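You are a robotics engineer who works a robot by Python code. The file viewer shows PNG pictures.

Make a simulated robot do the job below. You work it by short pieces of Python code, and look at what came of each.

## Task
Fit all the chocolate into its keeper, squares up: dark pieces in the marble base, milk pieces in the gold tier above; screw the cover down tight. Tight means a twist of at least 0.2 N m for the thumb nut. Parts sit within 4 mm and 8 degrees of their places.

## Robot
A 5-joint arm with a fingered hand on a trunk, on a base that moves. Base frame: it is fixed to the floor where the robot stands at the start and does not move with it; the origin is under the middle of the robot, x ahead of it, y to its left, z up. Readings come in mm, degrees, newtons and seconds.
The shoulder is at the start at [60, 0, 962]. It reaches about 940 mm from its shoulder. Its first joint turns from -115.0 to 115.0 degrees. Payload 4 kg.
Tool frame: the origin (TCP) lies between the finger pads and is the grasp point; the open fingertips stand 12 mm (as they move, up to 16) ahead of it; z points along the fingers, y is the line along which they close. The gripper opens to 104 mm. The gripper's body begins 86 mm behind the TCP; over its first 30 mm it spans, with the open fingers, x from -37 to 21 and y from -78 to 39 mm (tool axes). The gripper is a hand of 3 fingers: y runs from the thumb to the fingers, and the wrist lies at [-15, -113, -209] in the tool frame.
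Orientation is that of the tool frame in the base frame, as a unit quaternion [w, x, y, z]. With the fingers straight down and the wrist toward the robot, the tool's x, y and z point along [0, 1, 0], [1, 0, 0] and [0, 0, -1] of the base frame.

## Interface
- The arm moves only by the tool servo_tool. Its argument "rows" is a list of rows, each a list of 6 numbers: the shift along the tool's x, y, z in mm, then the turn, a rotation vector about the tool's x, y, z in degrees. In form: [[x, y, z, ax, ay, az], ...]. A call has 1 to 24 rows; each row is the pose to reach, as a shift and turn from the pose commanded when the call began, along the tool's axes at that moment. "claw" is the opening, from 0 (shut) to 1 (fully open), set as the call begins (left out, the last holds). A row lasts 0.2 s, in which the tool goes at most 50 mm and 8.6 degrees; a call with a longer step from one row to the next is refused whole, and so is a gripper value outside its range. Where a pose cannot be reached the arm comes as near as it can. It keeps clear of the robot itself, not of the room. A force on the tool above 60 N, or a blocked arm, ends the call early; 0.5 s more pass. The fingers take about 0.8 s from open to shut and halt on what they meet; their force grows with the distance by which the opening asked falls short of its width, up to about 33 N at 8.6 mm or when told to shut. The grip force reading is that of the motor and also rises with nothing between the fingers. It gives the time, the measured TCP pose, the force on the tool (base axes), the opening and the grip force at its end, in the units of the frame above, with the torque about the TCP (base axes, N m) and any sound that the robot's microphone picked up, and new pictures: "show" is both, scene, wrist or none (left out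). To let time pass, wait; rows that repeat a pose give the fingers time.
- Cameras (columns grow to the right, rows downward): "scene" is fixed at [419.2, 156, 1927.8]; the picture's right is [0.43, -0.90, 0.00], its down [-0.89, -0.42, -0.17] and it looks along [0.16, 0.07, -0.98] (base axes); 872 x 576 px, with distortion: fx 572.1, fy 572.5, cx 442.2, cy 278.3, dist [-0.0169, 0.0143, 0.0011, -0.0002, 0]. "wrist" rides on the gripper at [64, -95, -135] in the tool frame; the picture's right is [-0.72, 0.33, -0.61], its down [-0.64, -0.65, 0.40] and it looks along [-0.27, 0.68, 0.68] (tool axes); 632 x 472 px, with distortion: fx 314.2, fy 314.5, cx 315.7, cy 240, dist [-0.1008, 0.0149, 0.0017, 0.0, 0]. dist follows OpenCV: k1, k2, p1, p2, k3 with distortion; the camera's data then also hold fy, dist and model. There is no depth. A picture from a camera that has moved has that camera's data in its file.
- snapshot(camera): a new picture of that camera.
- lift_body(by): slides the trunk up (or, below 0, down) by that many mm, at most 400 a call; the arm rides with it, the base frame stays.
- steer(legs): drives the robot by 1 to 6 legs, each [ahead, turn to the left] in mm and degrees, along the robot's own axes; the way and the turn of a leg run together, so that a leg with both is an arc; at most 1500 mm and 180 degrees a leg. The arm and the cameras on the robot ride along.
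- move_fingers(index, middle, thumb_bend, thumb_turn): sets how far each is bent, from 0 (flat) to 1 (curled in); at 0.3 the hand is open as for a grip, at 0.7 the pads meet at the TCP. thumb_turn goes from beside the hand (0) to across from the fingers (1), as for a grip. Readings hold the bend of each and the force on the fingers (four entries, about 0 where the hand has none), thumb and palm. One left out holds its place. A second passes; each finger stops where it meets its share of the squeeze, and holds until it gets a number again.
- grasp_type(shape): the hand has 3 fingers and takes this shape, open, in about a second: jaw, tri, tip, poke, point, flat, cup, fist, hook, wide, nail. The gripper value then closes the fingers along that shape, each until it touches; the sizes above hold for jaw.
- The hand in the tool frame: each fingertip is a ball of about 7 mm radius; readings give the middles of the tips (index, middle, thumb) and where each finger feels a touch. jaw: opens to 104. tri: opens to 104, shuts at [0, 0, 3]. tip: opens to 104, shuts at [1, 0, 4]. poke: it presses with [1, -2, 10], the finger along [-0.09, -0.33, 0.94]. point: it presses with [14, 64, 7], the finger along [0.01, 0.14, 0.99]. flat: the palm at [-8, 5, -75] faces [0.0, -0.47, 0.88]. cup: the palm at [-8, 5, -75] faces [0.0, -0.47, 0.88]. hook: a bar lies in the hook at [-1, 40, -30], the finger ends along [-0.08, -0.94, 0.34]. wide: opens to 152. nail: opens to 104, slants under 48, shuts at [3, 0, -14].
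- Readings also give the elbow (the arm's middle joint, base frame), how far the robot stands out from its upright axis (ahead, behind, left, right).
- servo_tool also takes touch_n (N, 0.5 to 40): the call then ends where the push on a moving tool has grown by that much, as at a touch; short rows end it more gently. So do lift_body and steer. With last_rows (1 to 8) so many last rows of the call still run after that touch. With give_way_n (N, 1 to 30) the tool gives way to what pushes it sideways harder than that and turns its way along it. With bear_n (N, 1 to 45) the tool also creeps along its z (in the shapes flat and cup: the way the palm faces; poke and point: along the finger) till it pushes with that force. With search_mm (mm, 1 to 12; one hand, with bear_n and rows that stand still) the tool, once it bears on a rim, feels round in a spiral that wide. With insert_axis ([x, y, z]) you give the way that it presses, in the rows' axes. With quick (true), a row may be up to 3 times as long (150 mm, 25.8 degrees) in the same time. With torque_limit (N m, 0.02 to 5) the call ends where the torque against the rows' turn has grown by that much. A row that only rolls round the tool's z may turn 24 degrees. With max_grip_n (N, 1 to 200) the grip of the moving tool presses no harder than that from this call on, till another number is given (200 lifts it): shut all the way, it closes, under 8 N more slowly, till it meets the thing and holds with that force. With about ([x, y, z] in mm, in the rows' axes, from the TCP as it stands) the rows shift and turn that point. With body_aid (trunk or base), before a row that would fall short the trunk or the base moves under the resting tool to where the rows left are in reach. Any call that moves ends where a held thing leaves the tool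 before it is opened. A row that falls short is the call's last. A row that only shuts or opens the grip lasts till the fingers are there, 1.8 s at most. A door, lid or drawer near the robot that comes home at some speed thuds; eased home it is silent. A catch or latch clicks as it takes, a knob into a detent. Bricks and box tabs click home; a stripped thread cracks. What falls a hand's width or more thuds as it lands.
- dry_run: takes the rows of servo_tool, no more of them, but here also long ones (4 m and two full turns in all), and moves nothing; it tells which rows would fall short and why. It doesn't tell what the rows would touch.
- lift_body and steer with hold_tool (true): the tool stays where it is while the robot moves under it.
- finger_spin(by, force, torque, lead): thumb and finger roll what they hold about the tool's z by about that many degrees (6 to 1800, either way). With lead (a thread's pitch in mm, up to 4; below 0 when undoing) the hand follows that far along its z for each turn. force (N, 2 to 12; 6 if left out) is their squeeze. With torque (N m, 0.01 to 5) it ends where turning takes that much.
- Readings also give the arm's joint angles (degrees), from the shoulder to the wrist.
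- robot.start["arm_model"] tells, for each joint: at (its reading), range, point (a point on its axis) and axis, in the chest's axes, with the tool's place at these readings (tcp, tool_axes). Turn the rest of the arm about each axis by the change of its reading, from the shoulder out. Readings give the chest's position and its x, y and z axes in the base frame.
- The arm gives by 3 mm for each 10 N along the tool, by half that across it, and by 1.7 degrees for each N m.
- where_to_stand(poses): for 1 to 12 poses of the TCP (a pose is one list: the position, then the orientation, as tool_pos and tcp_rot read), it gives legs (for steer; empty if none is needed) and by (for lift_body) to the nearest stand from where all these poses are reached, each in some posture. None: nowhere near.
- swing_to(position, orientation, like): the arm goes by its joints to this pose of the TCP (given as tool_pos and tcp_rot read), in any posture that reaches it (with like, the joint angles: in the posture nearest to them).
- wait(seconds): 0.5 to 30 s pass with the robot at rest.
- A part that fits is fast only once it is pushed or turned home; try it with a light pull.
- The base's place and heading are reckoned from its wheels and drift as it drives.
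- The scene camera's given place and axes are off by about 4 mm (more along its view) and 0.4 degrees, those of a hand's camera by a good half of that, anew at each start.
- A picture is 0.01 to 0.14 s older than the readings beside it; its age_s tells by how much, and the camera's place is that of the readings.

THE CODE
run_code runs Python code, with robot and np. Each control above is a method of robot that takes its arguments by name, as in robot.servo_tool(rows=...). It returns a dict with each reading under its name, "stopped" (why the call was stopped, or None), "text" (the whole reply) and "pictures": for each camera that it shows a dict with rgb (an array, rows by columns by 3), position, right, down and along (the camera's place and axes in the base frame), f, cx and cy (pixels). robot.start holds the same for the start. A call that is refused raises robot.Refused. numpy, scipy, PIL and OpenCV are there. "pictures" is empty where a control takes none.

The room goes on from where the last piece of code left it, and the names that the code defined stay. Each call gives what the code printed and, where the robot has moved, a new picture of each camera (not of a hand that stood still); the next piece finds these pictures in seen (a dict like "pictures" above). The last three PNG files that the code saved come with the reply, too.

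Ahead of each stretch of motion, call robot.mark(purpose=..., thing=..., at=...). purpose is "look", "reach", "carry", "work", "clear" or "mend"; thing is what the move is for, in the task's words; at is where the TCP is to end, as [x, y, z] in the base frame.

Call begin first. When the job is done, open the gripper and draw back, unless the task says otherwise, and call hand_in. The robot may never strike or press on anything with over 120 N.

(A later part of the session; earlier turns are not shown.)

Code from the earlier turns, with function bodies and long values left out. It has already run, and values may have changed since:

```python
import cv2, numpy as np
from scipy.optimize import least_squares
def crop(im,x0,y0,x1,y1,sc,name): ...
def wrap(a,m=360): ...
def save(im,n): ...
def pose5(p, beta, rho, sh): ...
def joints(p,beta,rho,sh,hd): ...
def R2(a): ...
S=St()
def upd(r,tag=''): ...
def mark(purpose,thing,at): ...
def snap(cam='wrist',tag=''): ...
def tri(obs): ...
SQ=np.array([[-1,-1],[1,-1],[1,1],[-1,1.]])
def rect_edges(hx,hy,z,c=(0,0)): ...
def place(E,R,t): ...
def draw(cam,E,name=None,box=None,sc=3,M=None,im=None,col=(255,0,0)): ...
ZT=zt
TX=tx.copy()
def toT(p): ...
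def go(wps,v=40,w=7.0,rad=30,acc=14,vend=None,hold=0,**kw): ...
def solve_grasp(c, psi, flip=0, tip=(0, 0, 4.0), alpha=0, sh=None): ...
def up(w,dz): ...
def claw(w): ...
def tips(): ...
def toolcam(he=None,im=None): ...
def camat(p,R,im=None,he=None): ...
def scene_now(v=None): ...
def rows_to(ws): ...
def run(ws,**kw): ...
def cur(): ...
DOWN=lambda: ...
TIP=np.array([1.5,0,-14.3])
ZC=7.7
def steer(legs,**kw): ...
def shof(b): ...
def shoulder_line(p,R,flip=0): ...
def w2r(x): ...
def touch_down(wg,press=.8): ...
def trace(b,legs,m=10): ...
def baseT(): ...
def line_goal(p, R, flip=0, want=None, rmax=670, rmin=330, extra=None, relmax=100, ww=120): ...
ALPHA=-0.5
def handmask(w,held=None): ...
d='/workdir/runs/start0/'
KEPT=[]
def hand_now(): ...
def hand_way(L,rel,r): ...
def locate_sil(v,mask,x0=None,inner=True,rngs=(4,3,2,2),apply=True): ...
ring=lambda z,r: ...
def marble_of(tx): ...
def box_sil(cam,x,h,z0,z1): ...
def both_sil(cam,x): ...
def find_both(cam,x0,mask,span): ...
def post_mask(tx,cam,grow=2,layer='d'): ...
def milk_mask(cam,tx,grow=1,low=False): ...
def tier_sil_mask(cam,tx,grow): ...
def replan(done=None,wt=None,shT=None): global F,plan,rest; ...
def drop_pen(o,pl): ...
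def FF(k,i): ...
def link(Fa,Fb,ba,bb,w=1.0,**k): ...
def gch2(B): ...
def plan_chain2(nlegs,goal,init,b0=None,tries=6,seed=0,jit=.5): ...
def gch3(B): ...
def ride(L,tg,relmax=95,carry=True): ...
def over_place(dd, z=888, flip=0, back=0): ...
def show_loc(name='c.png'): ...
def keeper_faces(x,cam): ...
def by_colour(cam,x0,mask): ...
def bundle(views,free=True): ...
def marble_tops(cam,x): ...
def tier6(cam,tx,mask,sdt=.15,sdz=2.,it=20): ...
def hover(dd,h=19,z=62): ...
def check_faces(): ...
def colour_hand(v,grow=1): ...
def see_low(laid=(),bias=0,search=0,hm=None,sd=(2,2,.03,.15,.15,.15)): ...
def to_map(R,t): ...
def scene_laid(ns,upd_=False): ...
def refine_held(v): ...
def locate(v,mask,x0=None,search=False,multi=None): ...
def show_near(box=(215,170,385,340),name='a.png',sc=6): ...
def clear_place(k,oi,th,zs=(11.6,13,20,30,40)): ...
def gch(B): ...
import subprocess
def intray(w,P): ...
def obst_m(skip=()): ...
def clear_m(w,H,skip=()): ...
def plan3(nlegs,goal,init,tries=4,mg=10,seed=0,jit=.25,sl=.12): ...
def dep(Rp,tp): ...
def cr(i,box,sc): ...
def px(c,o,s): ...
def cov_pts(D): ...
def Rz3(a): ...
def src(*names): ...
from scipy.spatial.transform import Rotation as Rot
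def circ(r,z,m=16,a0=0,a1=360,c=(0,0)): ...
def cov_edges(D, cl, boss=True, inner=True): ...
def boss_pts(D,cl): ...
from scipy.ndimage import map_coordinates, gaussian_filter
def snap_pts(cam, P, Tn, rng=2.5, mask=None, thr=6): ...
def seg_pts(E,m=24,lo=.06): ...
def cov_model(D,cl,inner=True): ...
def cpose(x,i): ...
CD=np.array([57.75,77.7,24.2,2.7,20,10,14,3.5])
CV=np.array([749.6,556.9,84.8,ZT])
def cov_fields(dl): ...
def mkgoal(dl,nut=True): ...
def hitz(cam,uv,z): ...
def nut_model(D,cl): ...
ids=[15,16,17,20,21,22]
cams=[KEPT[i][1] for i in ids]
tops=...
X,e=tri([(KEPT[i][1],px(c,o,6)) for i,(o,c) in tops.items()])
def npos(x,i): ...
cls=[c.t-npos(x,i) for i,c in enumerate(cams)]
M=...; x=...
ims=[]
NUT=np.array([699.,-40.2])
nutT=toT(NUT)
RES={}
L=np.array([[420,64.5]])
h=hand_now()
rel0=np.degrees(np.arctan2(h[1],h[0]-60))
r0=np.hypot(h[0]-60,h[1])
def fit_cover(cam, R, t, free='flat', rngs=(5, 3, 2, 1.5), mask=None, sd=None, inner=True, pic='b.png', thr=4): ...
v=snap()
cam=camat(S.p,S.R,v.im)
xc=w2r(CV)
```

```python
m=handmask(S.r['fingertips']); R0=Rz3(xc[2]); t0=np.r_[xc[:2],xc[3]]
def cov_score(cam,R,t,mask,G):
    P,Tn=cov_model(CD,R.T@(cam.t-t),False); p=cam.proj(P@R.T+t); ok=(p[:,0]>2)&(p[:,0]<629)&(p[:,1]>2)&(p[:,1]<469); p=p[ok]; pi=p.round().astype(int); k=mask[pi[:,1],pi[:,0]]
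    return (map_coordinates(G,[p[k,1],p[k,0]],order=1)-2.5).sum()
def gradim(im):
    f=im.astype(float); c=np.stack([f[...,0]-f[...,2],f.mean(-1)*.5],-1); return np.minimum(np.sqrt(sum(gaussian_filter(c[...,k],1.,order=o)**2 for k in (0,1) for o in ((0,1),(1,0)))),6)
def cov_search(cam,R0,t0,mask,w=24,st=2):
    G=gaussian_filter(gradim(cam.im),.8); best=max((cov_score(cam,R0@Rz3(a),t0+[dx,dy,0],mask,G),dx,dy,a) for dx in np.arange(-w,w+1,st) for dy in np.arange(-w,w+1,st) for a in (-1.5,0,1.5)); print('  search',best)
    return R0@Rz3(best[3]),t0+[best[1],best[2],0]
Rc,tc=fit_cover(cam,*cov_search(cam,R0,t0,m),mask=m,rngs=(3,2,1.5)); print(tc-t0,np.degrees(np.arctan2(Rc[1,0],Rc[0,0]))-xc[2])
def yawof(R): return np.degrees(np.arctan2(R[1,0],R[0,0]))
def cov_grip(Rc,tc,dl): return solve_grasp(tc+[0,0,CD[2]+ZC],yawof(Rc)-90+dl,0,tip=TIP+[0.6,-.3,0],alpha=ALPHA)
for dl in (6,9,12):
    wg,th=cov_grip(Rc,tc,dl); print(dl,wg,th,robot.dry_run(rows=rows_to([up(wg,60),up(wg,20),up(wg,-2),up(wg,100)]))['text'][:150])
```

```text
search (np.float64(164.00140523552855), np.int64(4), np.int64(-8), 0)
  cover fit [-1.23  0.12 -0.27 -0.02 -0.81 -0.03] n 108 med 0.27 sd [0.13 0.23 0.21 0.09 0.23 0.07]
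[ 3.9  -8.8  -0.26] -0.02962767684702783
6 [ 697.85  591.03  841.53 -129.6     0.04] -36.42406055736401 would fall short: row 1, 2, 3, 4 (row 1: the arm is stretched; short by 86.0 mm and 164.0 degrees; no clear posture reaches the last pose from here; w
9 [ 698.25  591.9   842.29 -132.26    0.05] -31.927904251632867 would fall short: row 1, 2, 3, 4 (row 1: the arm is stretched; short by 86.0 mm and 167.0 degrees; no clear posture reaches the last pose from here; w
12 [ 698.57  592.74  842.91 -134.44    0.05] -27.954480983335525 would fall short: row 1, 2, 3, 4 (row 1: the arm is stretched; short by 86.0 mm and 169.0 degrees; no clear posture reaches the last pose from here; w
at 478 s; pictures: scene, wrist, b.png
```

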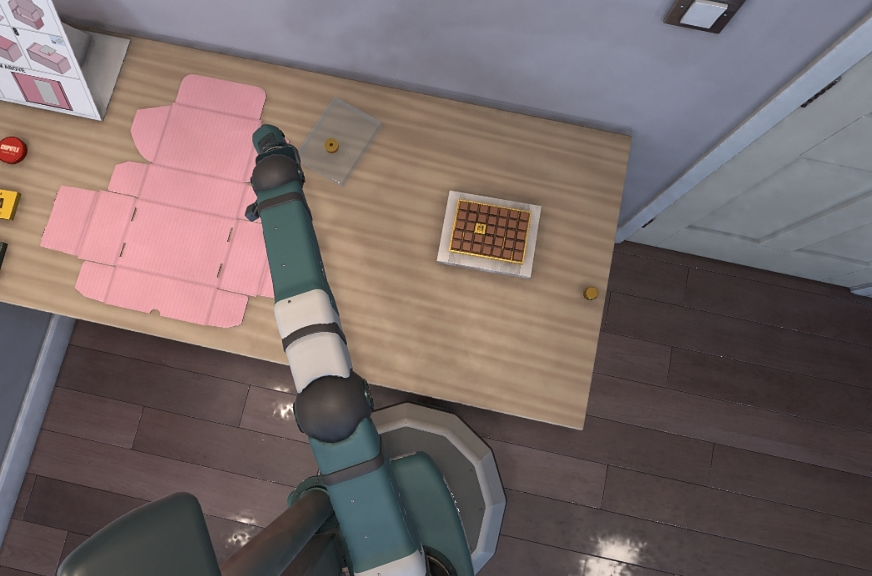

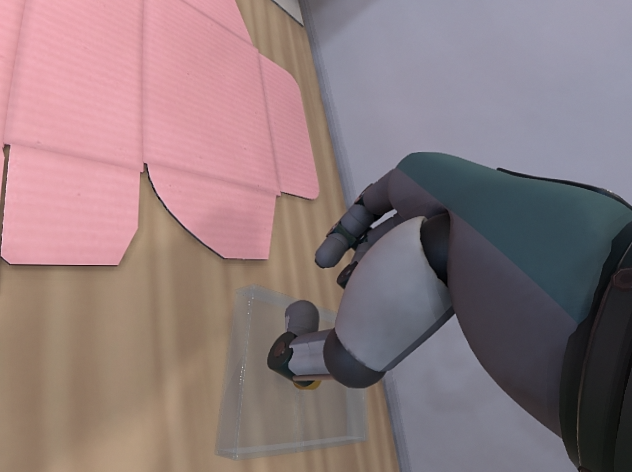

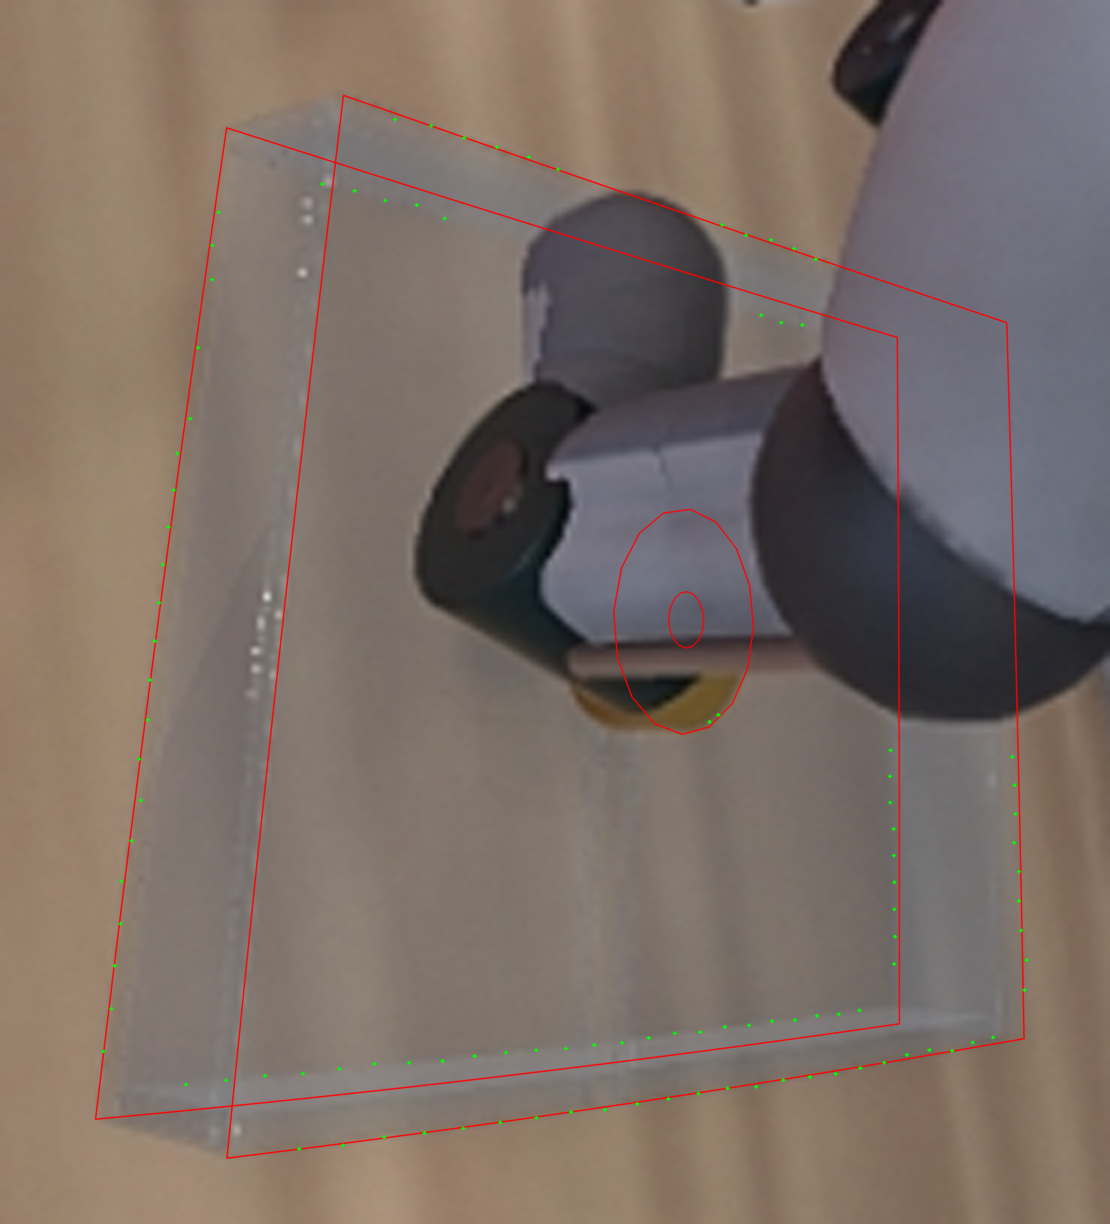

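```python
src('grasp_ori','pose5','par5')
print(subprocess.run("cd %s; grep -n -E '(^|; )(R0|t0|m|px|CD|CV|FC|ND|XC|XN|circ|cr|yawof|Rot|H|P|R|E|D|M|X|B|A|thumb|idx|sc|cams|obs|ids)=' lib*.py | grep -v '^[^:]*:[0-9]*: ' | grep -v ':def ' | cut -c1-260"%d,shell=True,capture_output=True,text=True).stdout)
import types
mine=['R0','t0','m','px','CD','CV','FC','ND','XC','XN','circ','cr','yawof','H','P','R','E','D','M','X','B','A','thumb','idx','sc','cams','obs','ids','tops','cls','sdv','fl','Hs','h','a','b','x','o','e','v','w','res','out','ct','c_','L','src','intray','Rc','tc','xc','cam']
import dis
for k,f in list(globals().items()):
    if isinstance(f,types.FunctionType) and f.__globals__ is globals():
        def gl_(c): return {i.argval for i in dis.get_instructions(c) if i.opname=='LOAD_GLOBAL'}.union(*[gl_(k) for k in c.co_consts if isinstance(k,types.CodeType)])
        u=gl_(f.__code__)&set(mine)
        if u: print(k,sorted(u),end='; ')
```

```text
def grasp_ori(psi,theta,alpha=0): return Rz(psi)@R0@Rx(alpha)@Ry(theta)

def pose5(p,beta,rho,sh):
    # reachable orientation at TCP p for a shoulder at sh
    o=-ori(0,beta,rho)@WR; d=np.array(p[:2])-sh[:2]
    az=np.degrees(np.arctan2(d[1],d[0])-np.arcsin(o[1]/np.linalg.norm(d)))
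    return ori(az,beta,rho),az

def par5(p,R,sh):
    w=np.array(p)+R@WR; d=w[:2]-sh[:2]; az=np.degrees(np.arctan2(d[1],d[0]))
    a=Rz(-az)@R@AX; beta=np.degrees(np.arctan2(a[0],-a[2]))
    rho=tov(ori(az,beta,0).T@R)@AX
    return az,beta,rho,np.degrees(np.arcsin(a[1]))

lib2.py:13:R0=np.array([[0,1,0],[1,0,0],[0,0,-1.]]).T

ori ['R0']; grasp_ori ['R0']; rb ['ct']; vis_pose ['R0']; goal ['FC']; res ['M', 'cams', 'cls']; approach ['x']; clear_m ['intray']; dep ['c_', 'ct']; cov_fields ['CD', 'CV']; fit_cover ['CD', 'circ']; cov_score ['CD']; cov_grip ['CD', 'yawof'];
at 478 s; pictures: none, as the robot has not moved
```

```python
R0=np.array([[0,1,0],[1,0,0],[0,0,-1.]]).T
print(np.abs(pose5(S.p,S.beta,S.rho,S.sh)[0]-S.R).max(),cur())
for dl in (6,9,12):
    wg,th=cov_grip(Rc,tc,dl); print(dl,wg,th,np.round(joints(wg[:3],wg[3],wg[4],S.sh,S.hd),0),robot.dry_run(rows=rows_to([up(wg,60),up(wg,20),up(wg,-2),up(wg,100)]))['text'][:150])
```

```text
0.0010911041250022957 [619.7  634.7  891.8   40.81 -19.38]
6 [697.01 607.07 818.06  47.94  45.99] 32.27262336098956 [-85.  69.  50.  13.  46.] every row is in reach
fingertips at the last pose, as now bent (base frame): [[718.0, 603.0, 932.0], [696.0, 573.0, 954.0], [676.0, 598.0, 932.0]]
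9 [696.84 606.19 817.71  45.86  41.71] 28.51854675088782 [-85.  71.  46.  18.  42.] every row is in reach
fingertips at the last pose, as now bent (base frame): [[717.0, 604.0, 932.0], [697.0, 575.0, 956.0], [676.0, 597.0, 932.0]]
12 [696.75 605.37 817.43  44.13  37.58] 25.125551558003625 [-85.  72.  42.  22.  38.] every row is in reach
fingertips at the last pose, as now bent (base frame): [[717.0, 605.0, 932.0], [699.0, 576.0, 958.0], [676.0, 596.0, 932.0]]
at 478 s; pictures: scene, wrist
```

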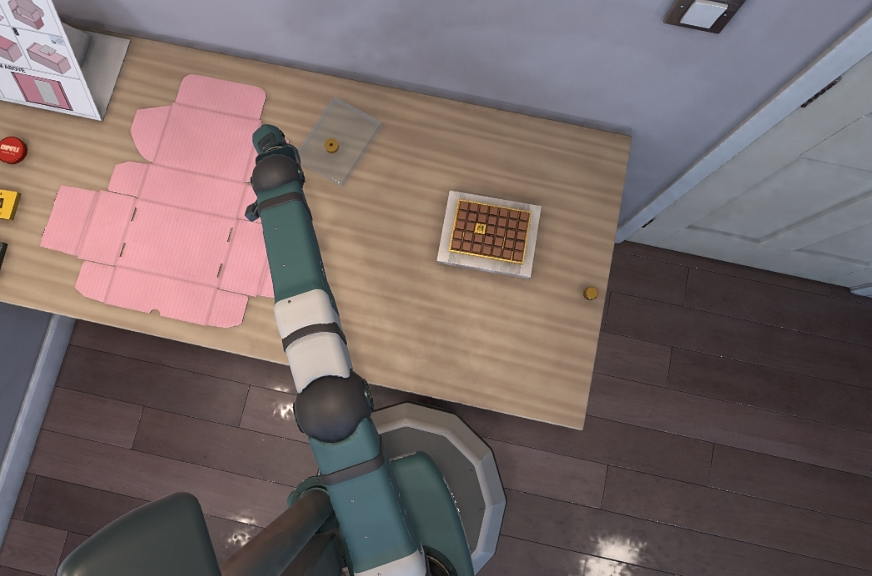

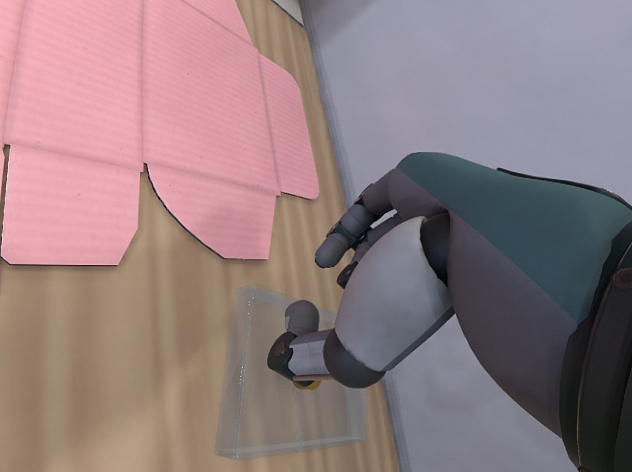

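```python
DL=9; wg,th=cov_grip(Rc,tc,DL); mark('reach','cover',wg)
go([up(wg,62),up(wg,19)],v=45,rad=40,acc=12,claw=claw(41))
v=snap(); cam=camat(S.p,S.R,v.im); m=handmask(S.r['fingertips'])
Rc2,tc2=fit_cover(cam,*cov_search(cam,Rc,tc,m,w=4,st=1),mask=m,rngs=(3,2,1.5)); print(tc2-tc,yawof(Rc2)-yawof(Rc))
def tips_cov(R,t): return ((tips()@S.R.T+S.p-t)@R-[0,0,CD[2]])[[0,2]]
print(tips_cov(Rc2,tc2)); wg,th=cov_grip(Rz3(yawof(Rc2)),tc2,DL); print(wg-cur(),th)
```

```text
t 481.0 p [696.5, 606.2, 836.1] az 41.0 b 46.1 rho 41.6 oop -0.06 F [0.0, -0.5, -0.3] w 41.0 ff 0.0 stop None base [57.1, 85.6, -43.8] ch [54.7, 80.9, 1041.4]
  search (np.float64(321.44874202706217), np.int64(-1), np.int64(-1), 0)
  cover fit [ 0.66  0.2  -0.25  0.07  0.5   0.16] n 125 med 0.19 sd [0.05 0.06 0.1  0.11 0.11 0.06]
[-1.24 -0.61 -0.24] 0.1574488092326476
[[  3.84 -27.87  26.13]
 [ -4.53  26.49  25.69]]
[ -0.9   -0.67 -18.65  -0.34  -0.06] 28.34330022416929
at 481 s; pictures: scene, wrist, b.png
```

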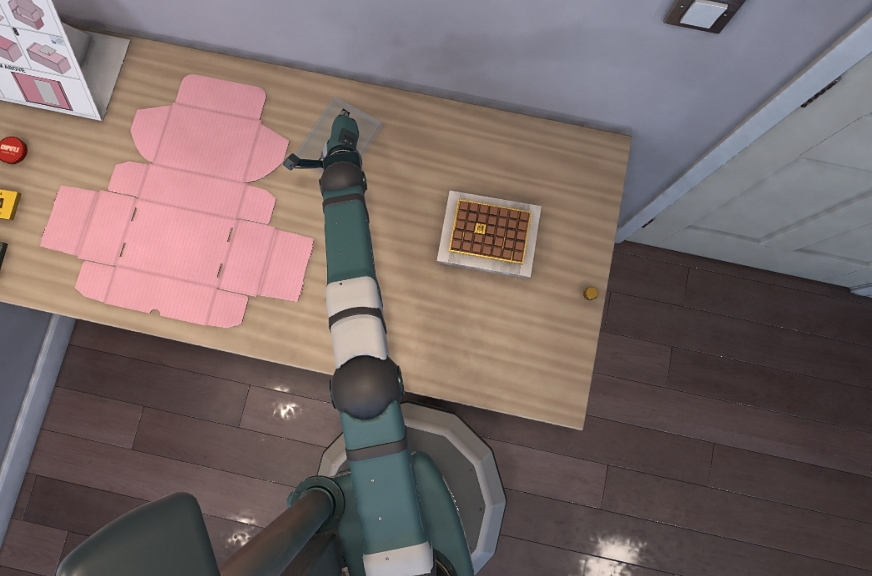

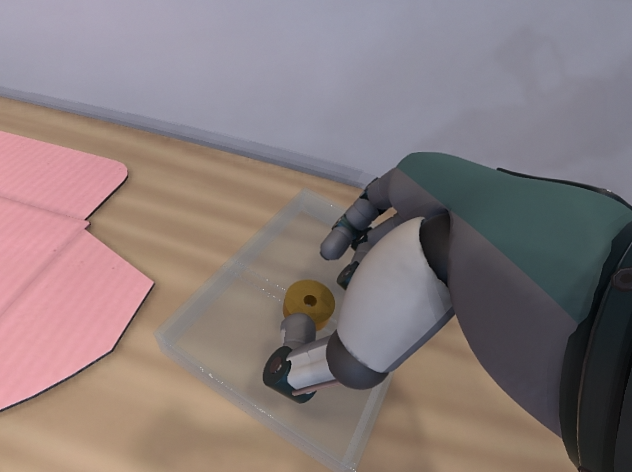

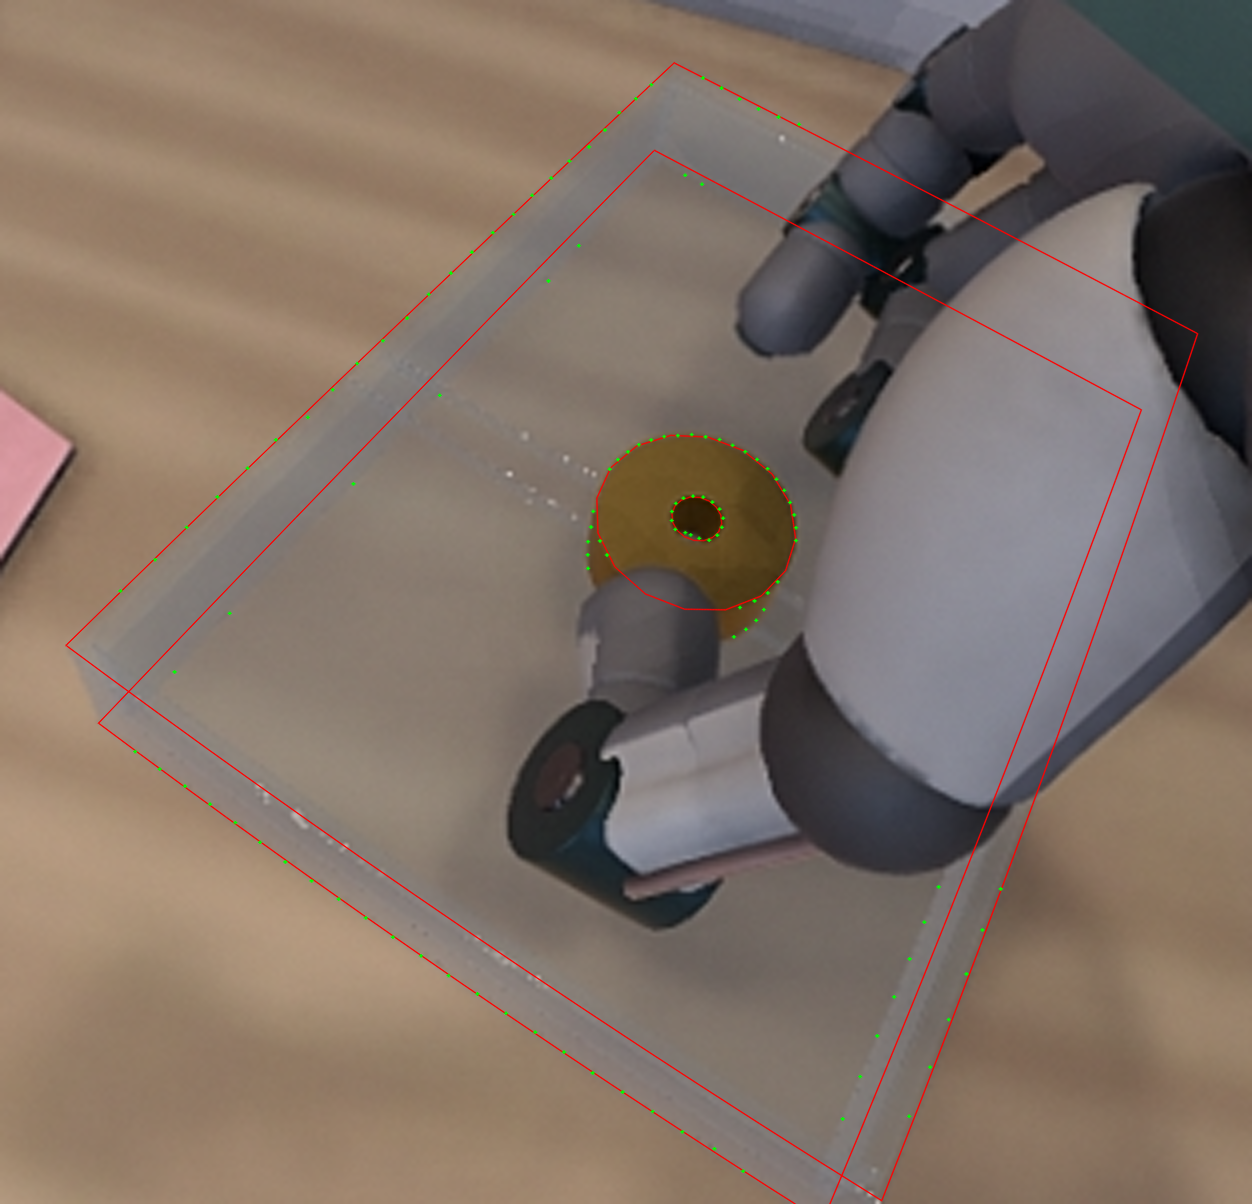

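```python
touch_down(wg)
def shut(grip,rows=4,bear=3):
    r=robot.servo_tool(rows=[[0.]*6]*rows,claw=0,max_grip_n=grip,bear_n=bear,insert_axis=DOWN()); upd(r,'close')
    for k in range(2):
        if r['finger_force']>.6*grip: break
        r=robot.servo_tool(rows=[[0.]*6]*2,claw=0,max_grip_n=grip,bear_n=bear,insert_axis=DOWN()); upd(r,'close')
    print('  closed',r['time_s'],r['width'],r['finger_force'],r['finger forces'],r.get('touch'),r.get('mean force'),r['stopped'])
print(tips_cov(Rz3(yawof(Rc2)),tc2))
shut(14)
v=snap(); cam=camat(S.p,S.R,v.im); m=handmask(S.r['fingertips'])
Rc3,tc3=fit_cover(cam,Rz3(yawof(Rc2)),tc2,mask=m,rngs=(4,3,2,1.5)); print(tc3-tc2,yawof(Rc3)-yawof(Rc2),tips_cov(Rc3,tc3))
S.Rc,S.tc=S.R.T@Rc3,S.R.T@(tc3-S.p); S.Cclose=(S.Rc.copy(),S.tc.copy()); S.vclose=v
```

```text
touch at 2.0 [0.0, -0.6, 1.9] [0.6, 0.0, 0.0, 0.0, 0.2, 0.0] [[-2.2, 23.3, -8.4], None, None] 
[[  3.6  -26.95   9.25]
 [ -3.89  27.96  10.56]]
  closed 486.3 22.8 13.8 [12.3, 0.0, 0.0, 0.0, 13.1, 0.1] [[-0.9, 14.3, -10.9], None, [2.7, -13.2, -9.9]] [0.11, -1.09, 3.09] None
  cover fit [ 0.05 -0.63 -0.82  0.16 -0.29 -0.39] n 120 med 0.20 sd [0.06 0.05 0.09 0.08 0.11 0.05]
[ 0.55  0.21 -0.82] -0.38557499598022105 [[  3.38 -18.6    8.38]
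 [ -2.8   19.51   9.03]]
at 486 s; pictures: scene, wrist, b.png
```

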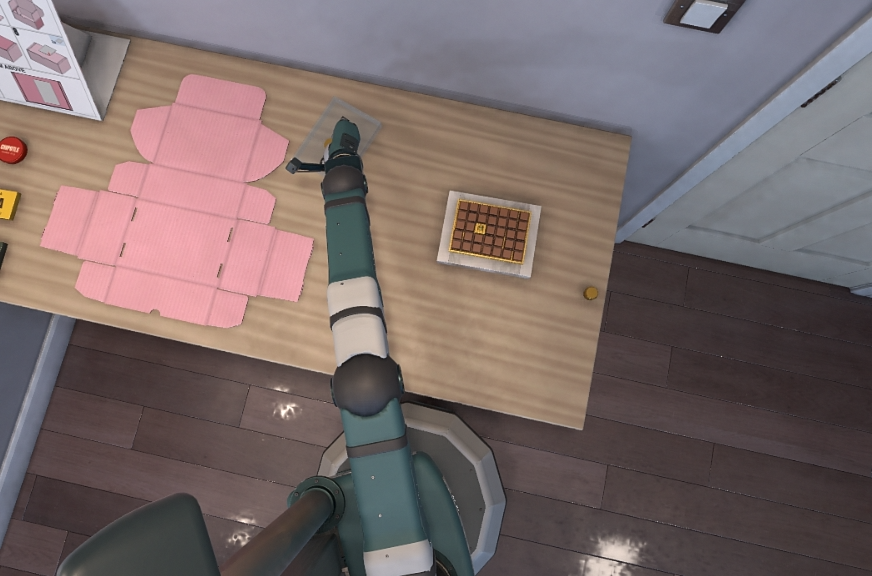

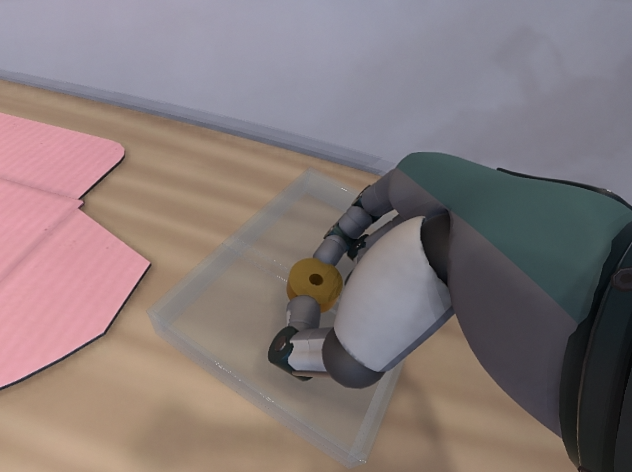

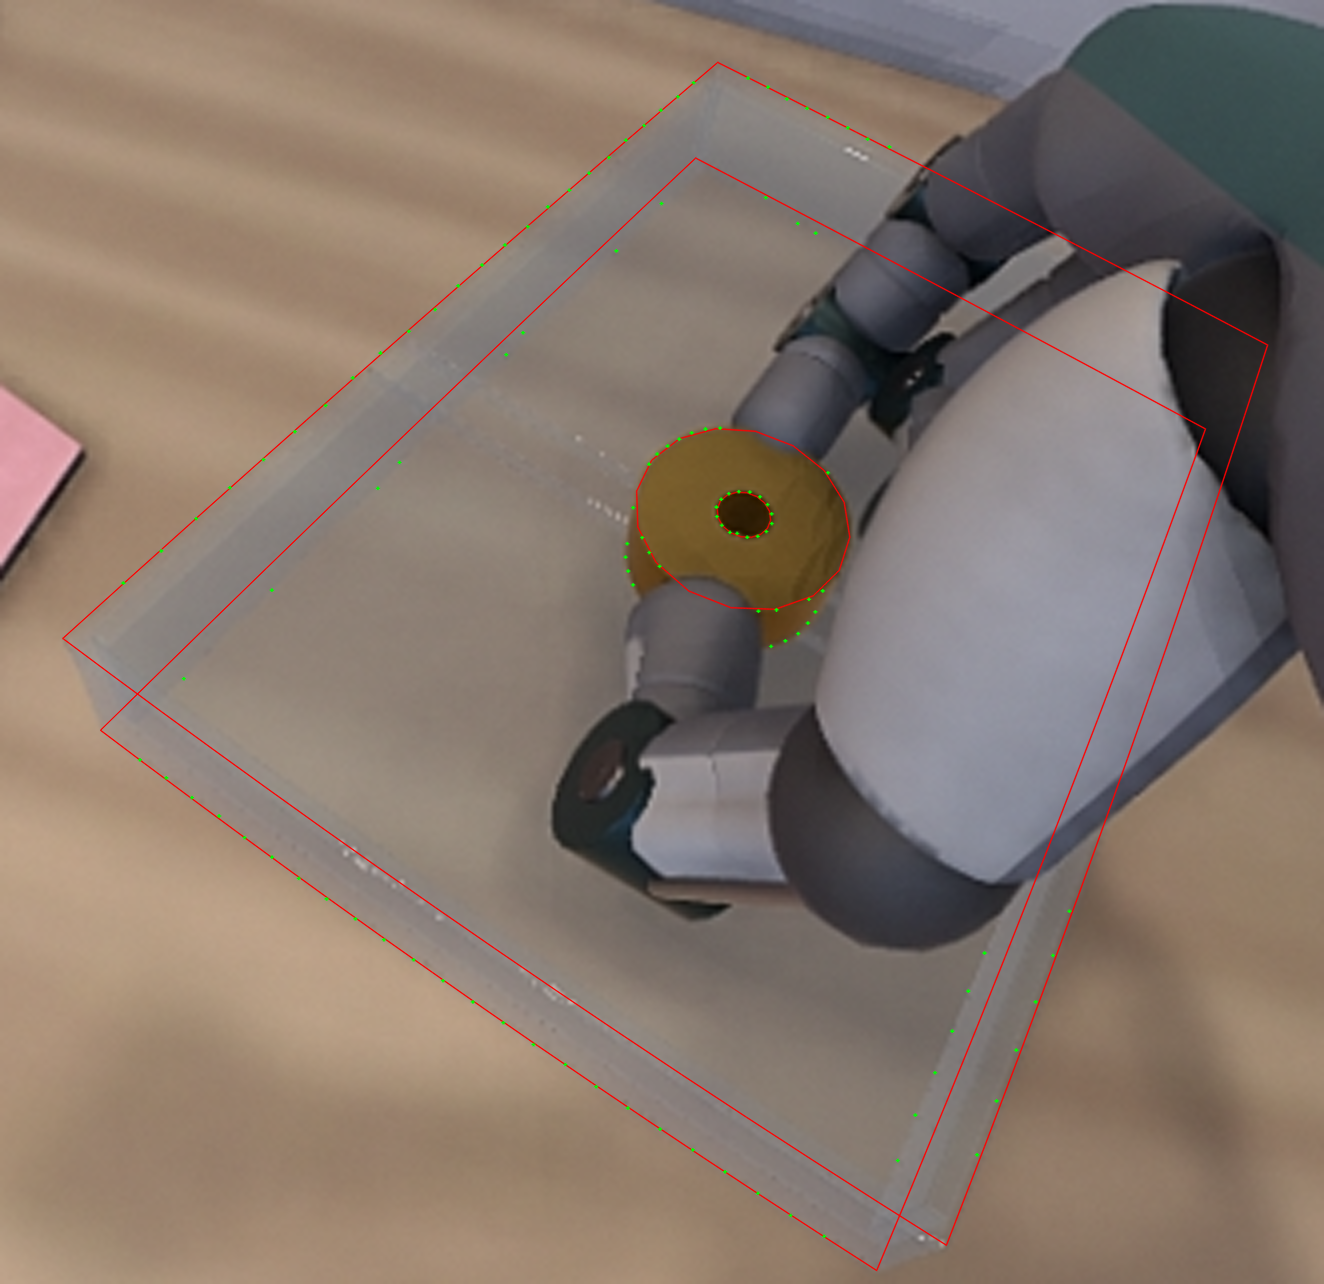

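```python
post_w=w2r(np.r_[TX[:2]+R2(TX[2])@[0,20],0,TX[3]]); mark('carry','cover',np.r_[post_w[:2],post_w[3]+18].tolist())
w0=cur(); run([up(w0,z) for z in (2,6,12,18,22)])
def see_cover(sd=(2,2,2,4,4,3),rngs=(6,4,3,2,1.5),pic='b.png',mask=None,inner=True):
    v=snap(); S.v=v; cam=toolcam(None,v.im); m=handmask(S.r['fingertips']) if mask is None else mask
    S.Rc,S.tc=fit_cover(cam,S.Rc,S.tc,mask=m,rngs=rngs,sd=sd,pic=pic,inner=inner); Rw=S.R@S.Rc; tw=S.p+S.R@S.tc
    print('  tips',tips_cov(Rw,tw).ravel(),'lean',np.degrees([np.arcsin(Rw[2,1]),-np.arcsin(Rw[2,0])]).round(2),S.r['finger forces'][0::4],S.r['width'],S.r['force']); return Rw,tw
Rw,tw=see_cover()
```

```text
t 487.8 p [693.8, 605.9, 838.7] az 41.2 b 45.5 rho 41.8 oop -0.10 F [0.6, -0.3, -1.3] w 22.1 ff 14.1 stop None base [57.1, 85.6, -43.8] ch [54.8, 81.0, 1041.4]
  cover fit [ 0.2   0.24 -0.17  1.14 -0.58 -3.67] n 125 med 0.18 sd [0.05 0.05 0.09 0.07 0.09 0.05]
  tips [  3.35 -17.05   9.06  -4.86  18.73   9.17] lean [ 1.37 -0.82] [8.2, 8.7] 22.1 [0.6, -0.3, -1.3]
at 488 s; pictures: scene, wrist, b.png
```

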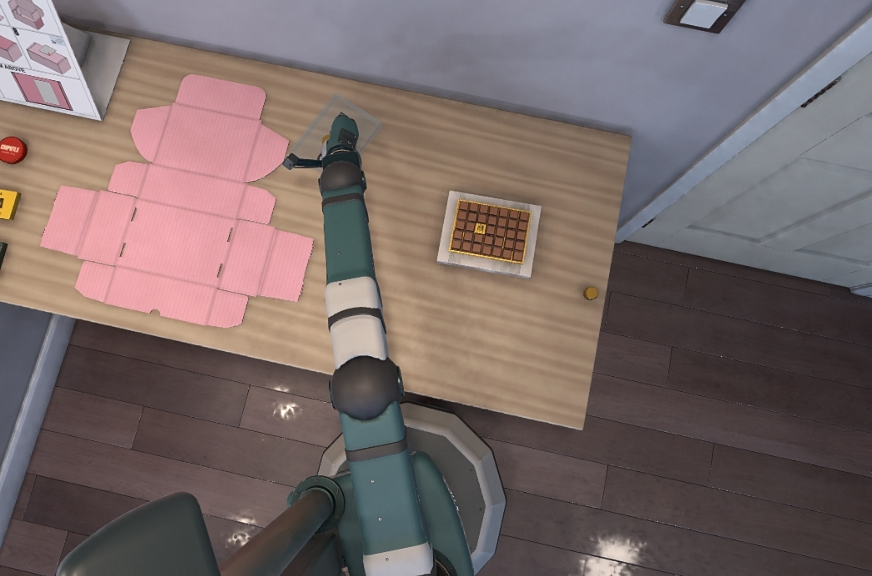

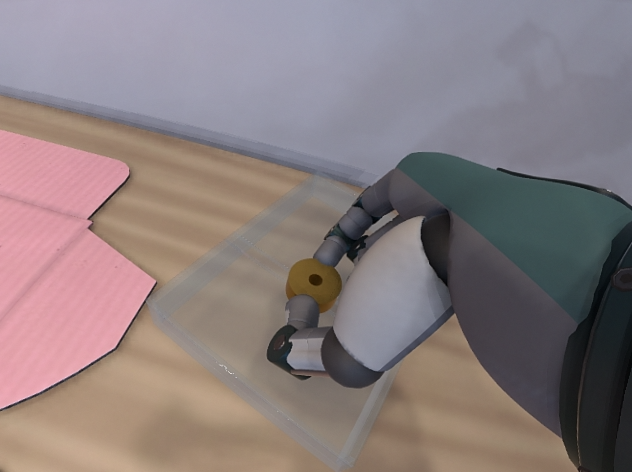

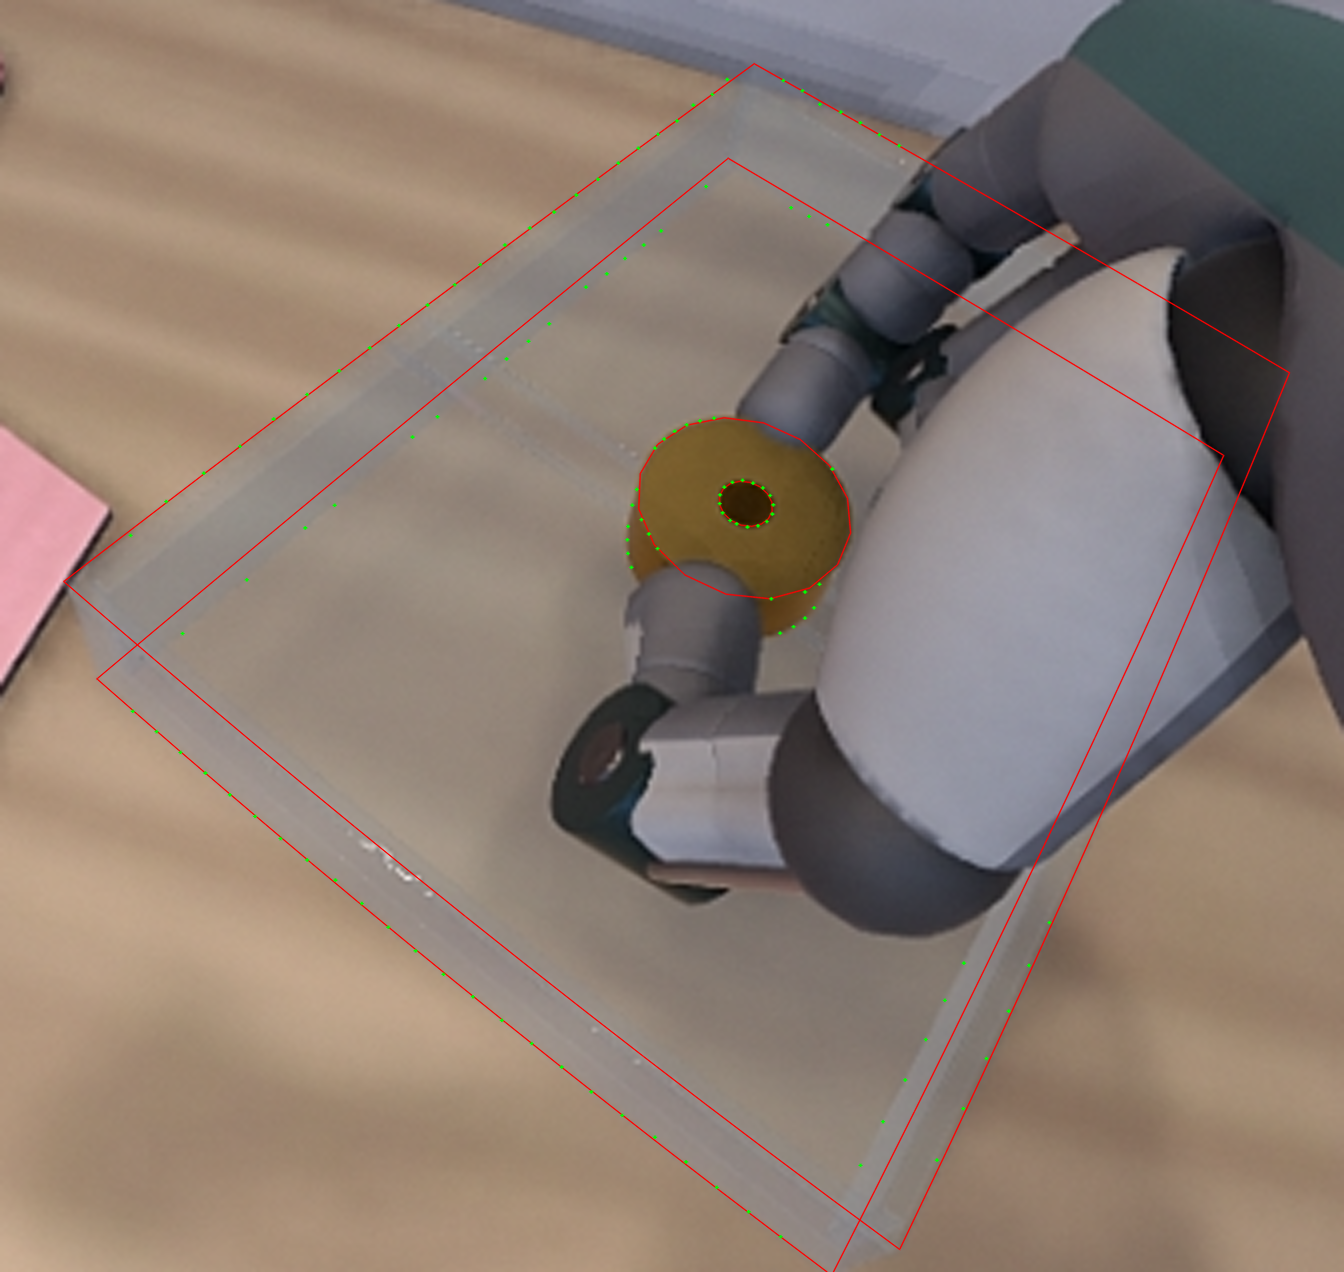

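```python
def cov_tool(tx,dyaw=0,dz=0,dxy=(0,0)):
    Rw=Rz3(tx[2]+dyaw); t=np.r_[tx[:2]+R2(tx[2])@(np.array([0,20.])+dxy),tx[3]+dz]; R=Rw@S.Rc.T; return t-R@S.tc,R
for dy in (-3,0,3):
    p,R=cov_tool(TX,dy); w_,u=shoulder_line(p,R,0); wT=toT(w_[:2]); uT=toT(u); az=np.degrees(np.arctan2(uT[1],uT[0]))
    print(dy,'wrist',wT,w_[2],'az %.1f'%az,[(xs,round((wT[0]-xs)/uT[0]),round(wT[1]-(wT[0]-xs)/uT[0]*uT[1])) for xs in (120,137,150,190)])
print(baseT(),S.sh)
```

```text
-3 wrist [617.22 135.22] 1021.3510565976036 az -47.2 [(120, 732, 673), (137, 707, 655), (150, 688, 641), (190, 629, 597)]
0 wrist [612.56 128.44] 1021.3510565976036 az -44.2 [(120, 688, 608), (137, 664, 592), (150, 646, 579), (190, 590, 540)]
3 wrist [608.26 121.42] 1021.3510565976036 az -41.2 [(120, 649, 550), (137, 627, 535), (150, 609, 523), (190, 556, 488)]
[ 84.26  70.1  -61.93] [  98.2    39.57 1041.4 ]
at 488 s; pictures: none, as the robot has not moved
```

```python
go([up(cur(),70)],v=25,acc=7); Rw,tw=see_cover(); print(tw)
p,R=cov_tool(TX,0); w_,u=shoulder_line(p,R,0); uT=toT(u); print(np.degrees(np.arctan2(uT[1],uT[0])))
```

```text
t 489.5 p [695.0, 605.8, 907.6] az 41.1 b 45.5 rho 41.8 oop -0.05 F [-0.4, 0.0, -1.8] w 21.7 ff 14.7 stop None base [57.1, 85.6, -43.8] ch [54.8, 80.9, 1041.4]
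  cover fit [ 0.06  0.23 -0.08 -0.62  0.56 -1.01] n 129 med 0.17 sd [0.05 0.06 0.11 0.07 0.09 0.05]
  tips [  3.57 -17.25   8.99  -5.27  18.38   9.4 ] lean [ 0.76 -0.23] [11.6, 11.9] 21.7 [-0.4, 0.0, -1.8]
[694.92 601.58 888.16]
-42.4263679374838
at 490 s; pictures: scene, wrist, b.png
```

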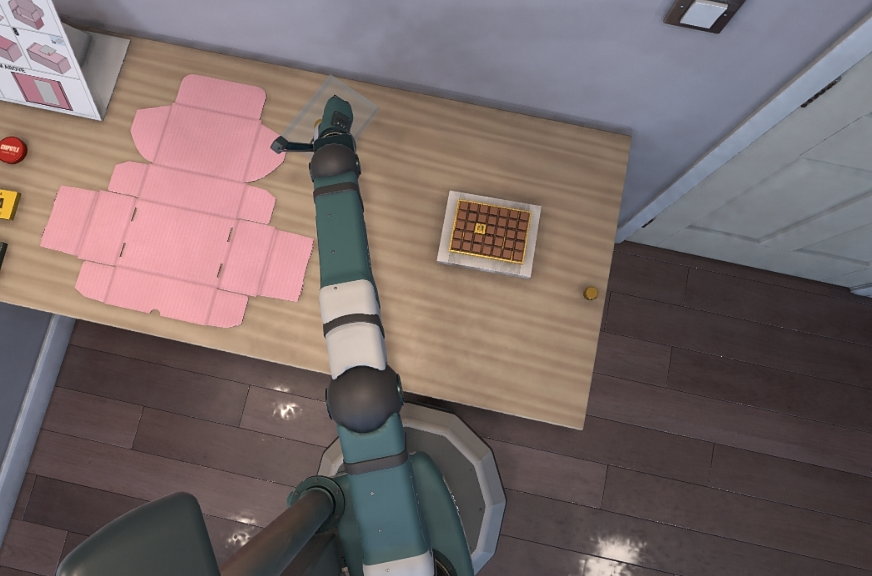

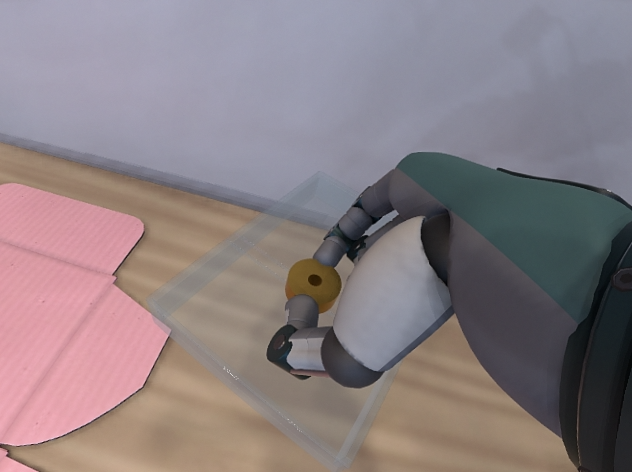

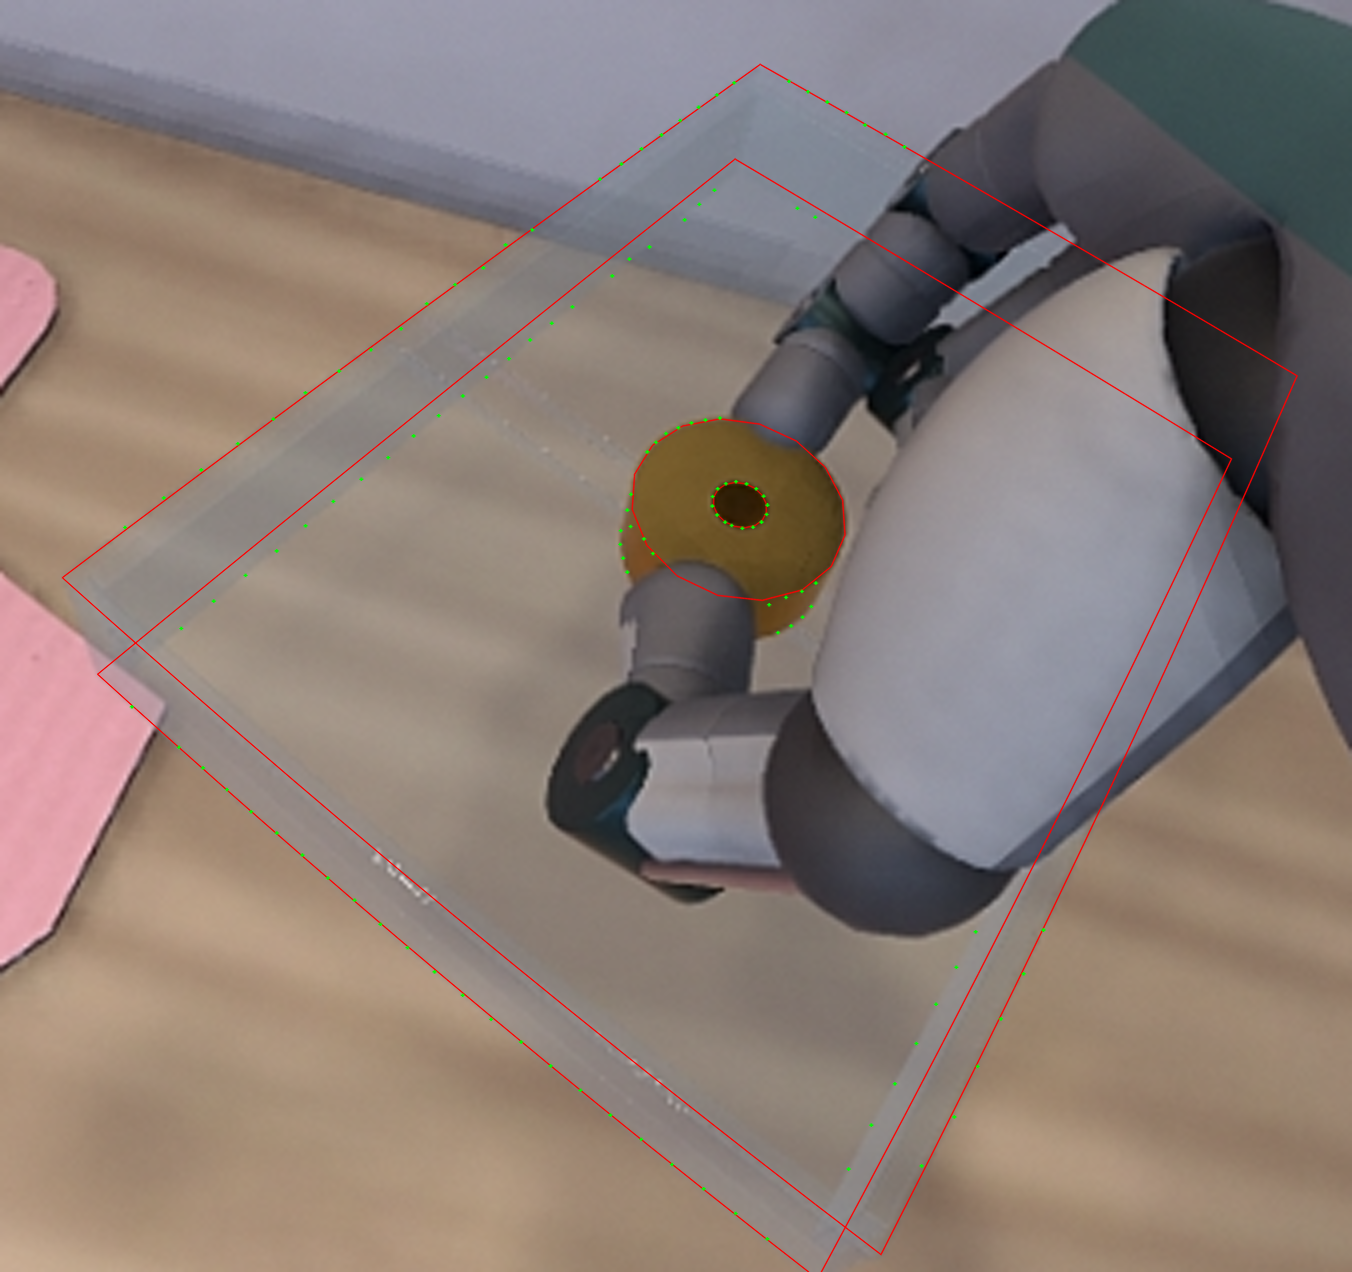

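```python
p,R=cov_tool(TX,0); gl=line_goal(p,R,0,rmax=655,relmax=93); tg=toT(p[:2])
def goal(B):
    out=list(gl(B[0]))
    for q in (nutT,toT(p[:2])):
        v=q-shof(B[1]); rel=wrap(np.degrees(np.arctan2(v[1],v[0]))-B[1][2]); out+=[max(np.linalg.norm(v)-740,0)/4,max(rel-92,0)/1.5]
    return np.array(out)
a=plan3([2,1],goal,[[-20,-35],[-540,2],[450,5]],mg=10,tries=3); L=a[0][:2].copy(); L[np.abs(L[:,0])<3,0]=0
def cov_way(L,rel,r):
    B=np.vstack([baseT(),trace(baseT(),L)]); h=hand_now(); rel0=np.degrees(np.arctan2(h[1],h[0]-60)); yaw=yawof(S.R@S.Rc)-S.hd+rel-rel0
    hand=np.array([60,0])+R2(rel)@[r,0]; C=(SQ*CD[:2]-[0,20])@R2(yaw).T+hand; out=np.array([b[:2]+np.vstack([hand,C])@R2(b[2]).T for b in B]); return out
h=hand_now(); print(np.degrees(np.arctan2(h[1],h[0]-60)),np.hypot(h[0]-60,h[1]))
for rel,r in [(81,700),(75,720),(70,740),(65,740)]:
    W=cov_way(L,rel,r); print(rel,r,W[::4,0].round().tolist(),W[-1,0].round(),'max x %.0f'%W[...,0].max(),'min y %.0f'%W[:,0,1].min())
```

```text
cost 3.3 [[-17.0, -35.0], [-533.0, -0.0], [273.0, 2.0]] ends [[144.0, 616.0, -97.0], [116.0, 345.0, -95.0]] sh [[137.0, 556.0], [111.0, 285.0]] goal {} clear [57.0, 70.0, 85.0, 75.0, 60.0, 42.0, 24.0, 12.0, 22.0, 30.0, 38.0]
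87.16640552324654 822.7365151667212
81 700 [[774.0, 246.0], [792.0, 129.0], [790.0, 11.0], [767.0, -104.0], [757.0, -86.0], [774.0, 64.0], [792.0, 213.0], [809.0, 363.0]] [809. 363.] max x 905 min y -160
75 720 [[814.0, 180.0], [820.0, 58.0], [805.0, -64.0], [769.0, -181.0], [752.0, -162.0], [769.0, -13.0], [786.0, 137.0], [804.0, 286.0]] [804. 286.] max x 931 min y -237
70 740 [[845.0, 121.0], [841.0, -6.0], [814.0, -130.0], [767.0, -248.0], [745.0, -229.0], [761.0, -79.0], [778.0, 70.0], [796.0, 220.0]] [796. 220.] max x 957 min y -304
65 740 [[851.0, 57.0], [836.0, -70.0], [799.0, -193.0], [741.0, -307.0], [713.0, -285.0], [730.0, -135.0], [747.0, 14.0], [764.0, 164.0]] [764. 164.] max x 961 min y -360
at 490 s; pictures: none, as the robot has not moved
```

```python
sc=scene_now()
for p in [(75,320),(40,420),(5,520)]: print(toT(hitz(sc,p,0)[:2]))
B=trace(baseT(),L); print(B[-1]); crop(sc.im,0,280,330,576,3,'a.png')
```

```text
[ 377.54 1309.36]
[  39.54 1316.45]
[-278.   1322.23]
[143.96 615.74 -97.03]
at 490 s; pictures: a.png
```

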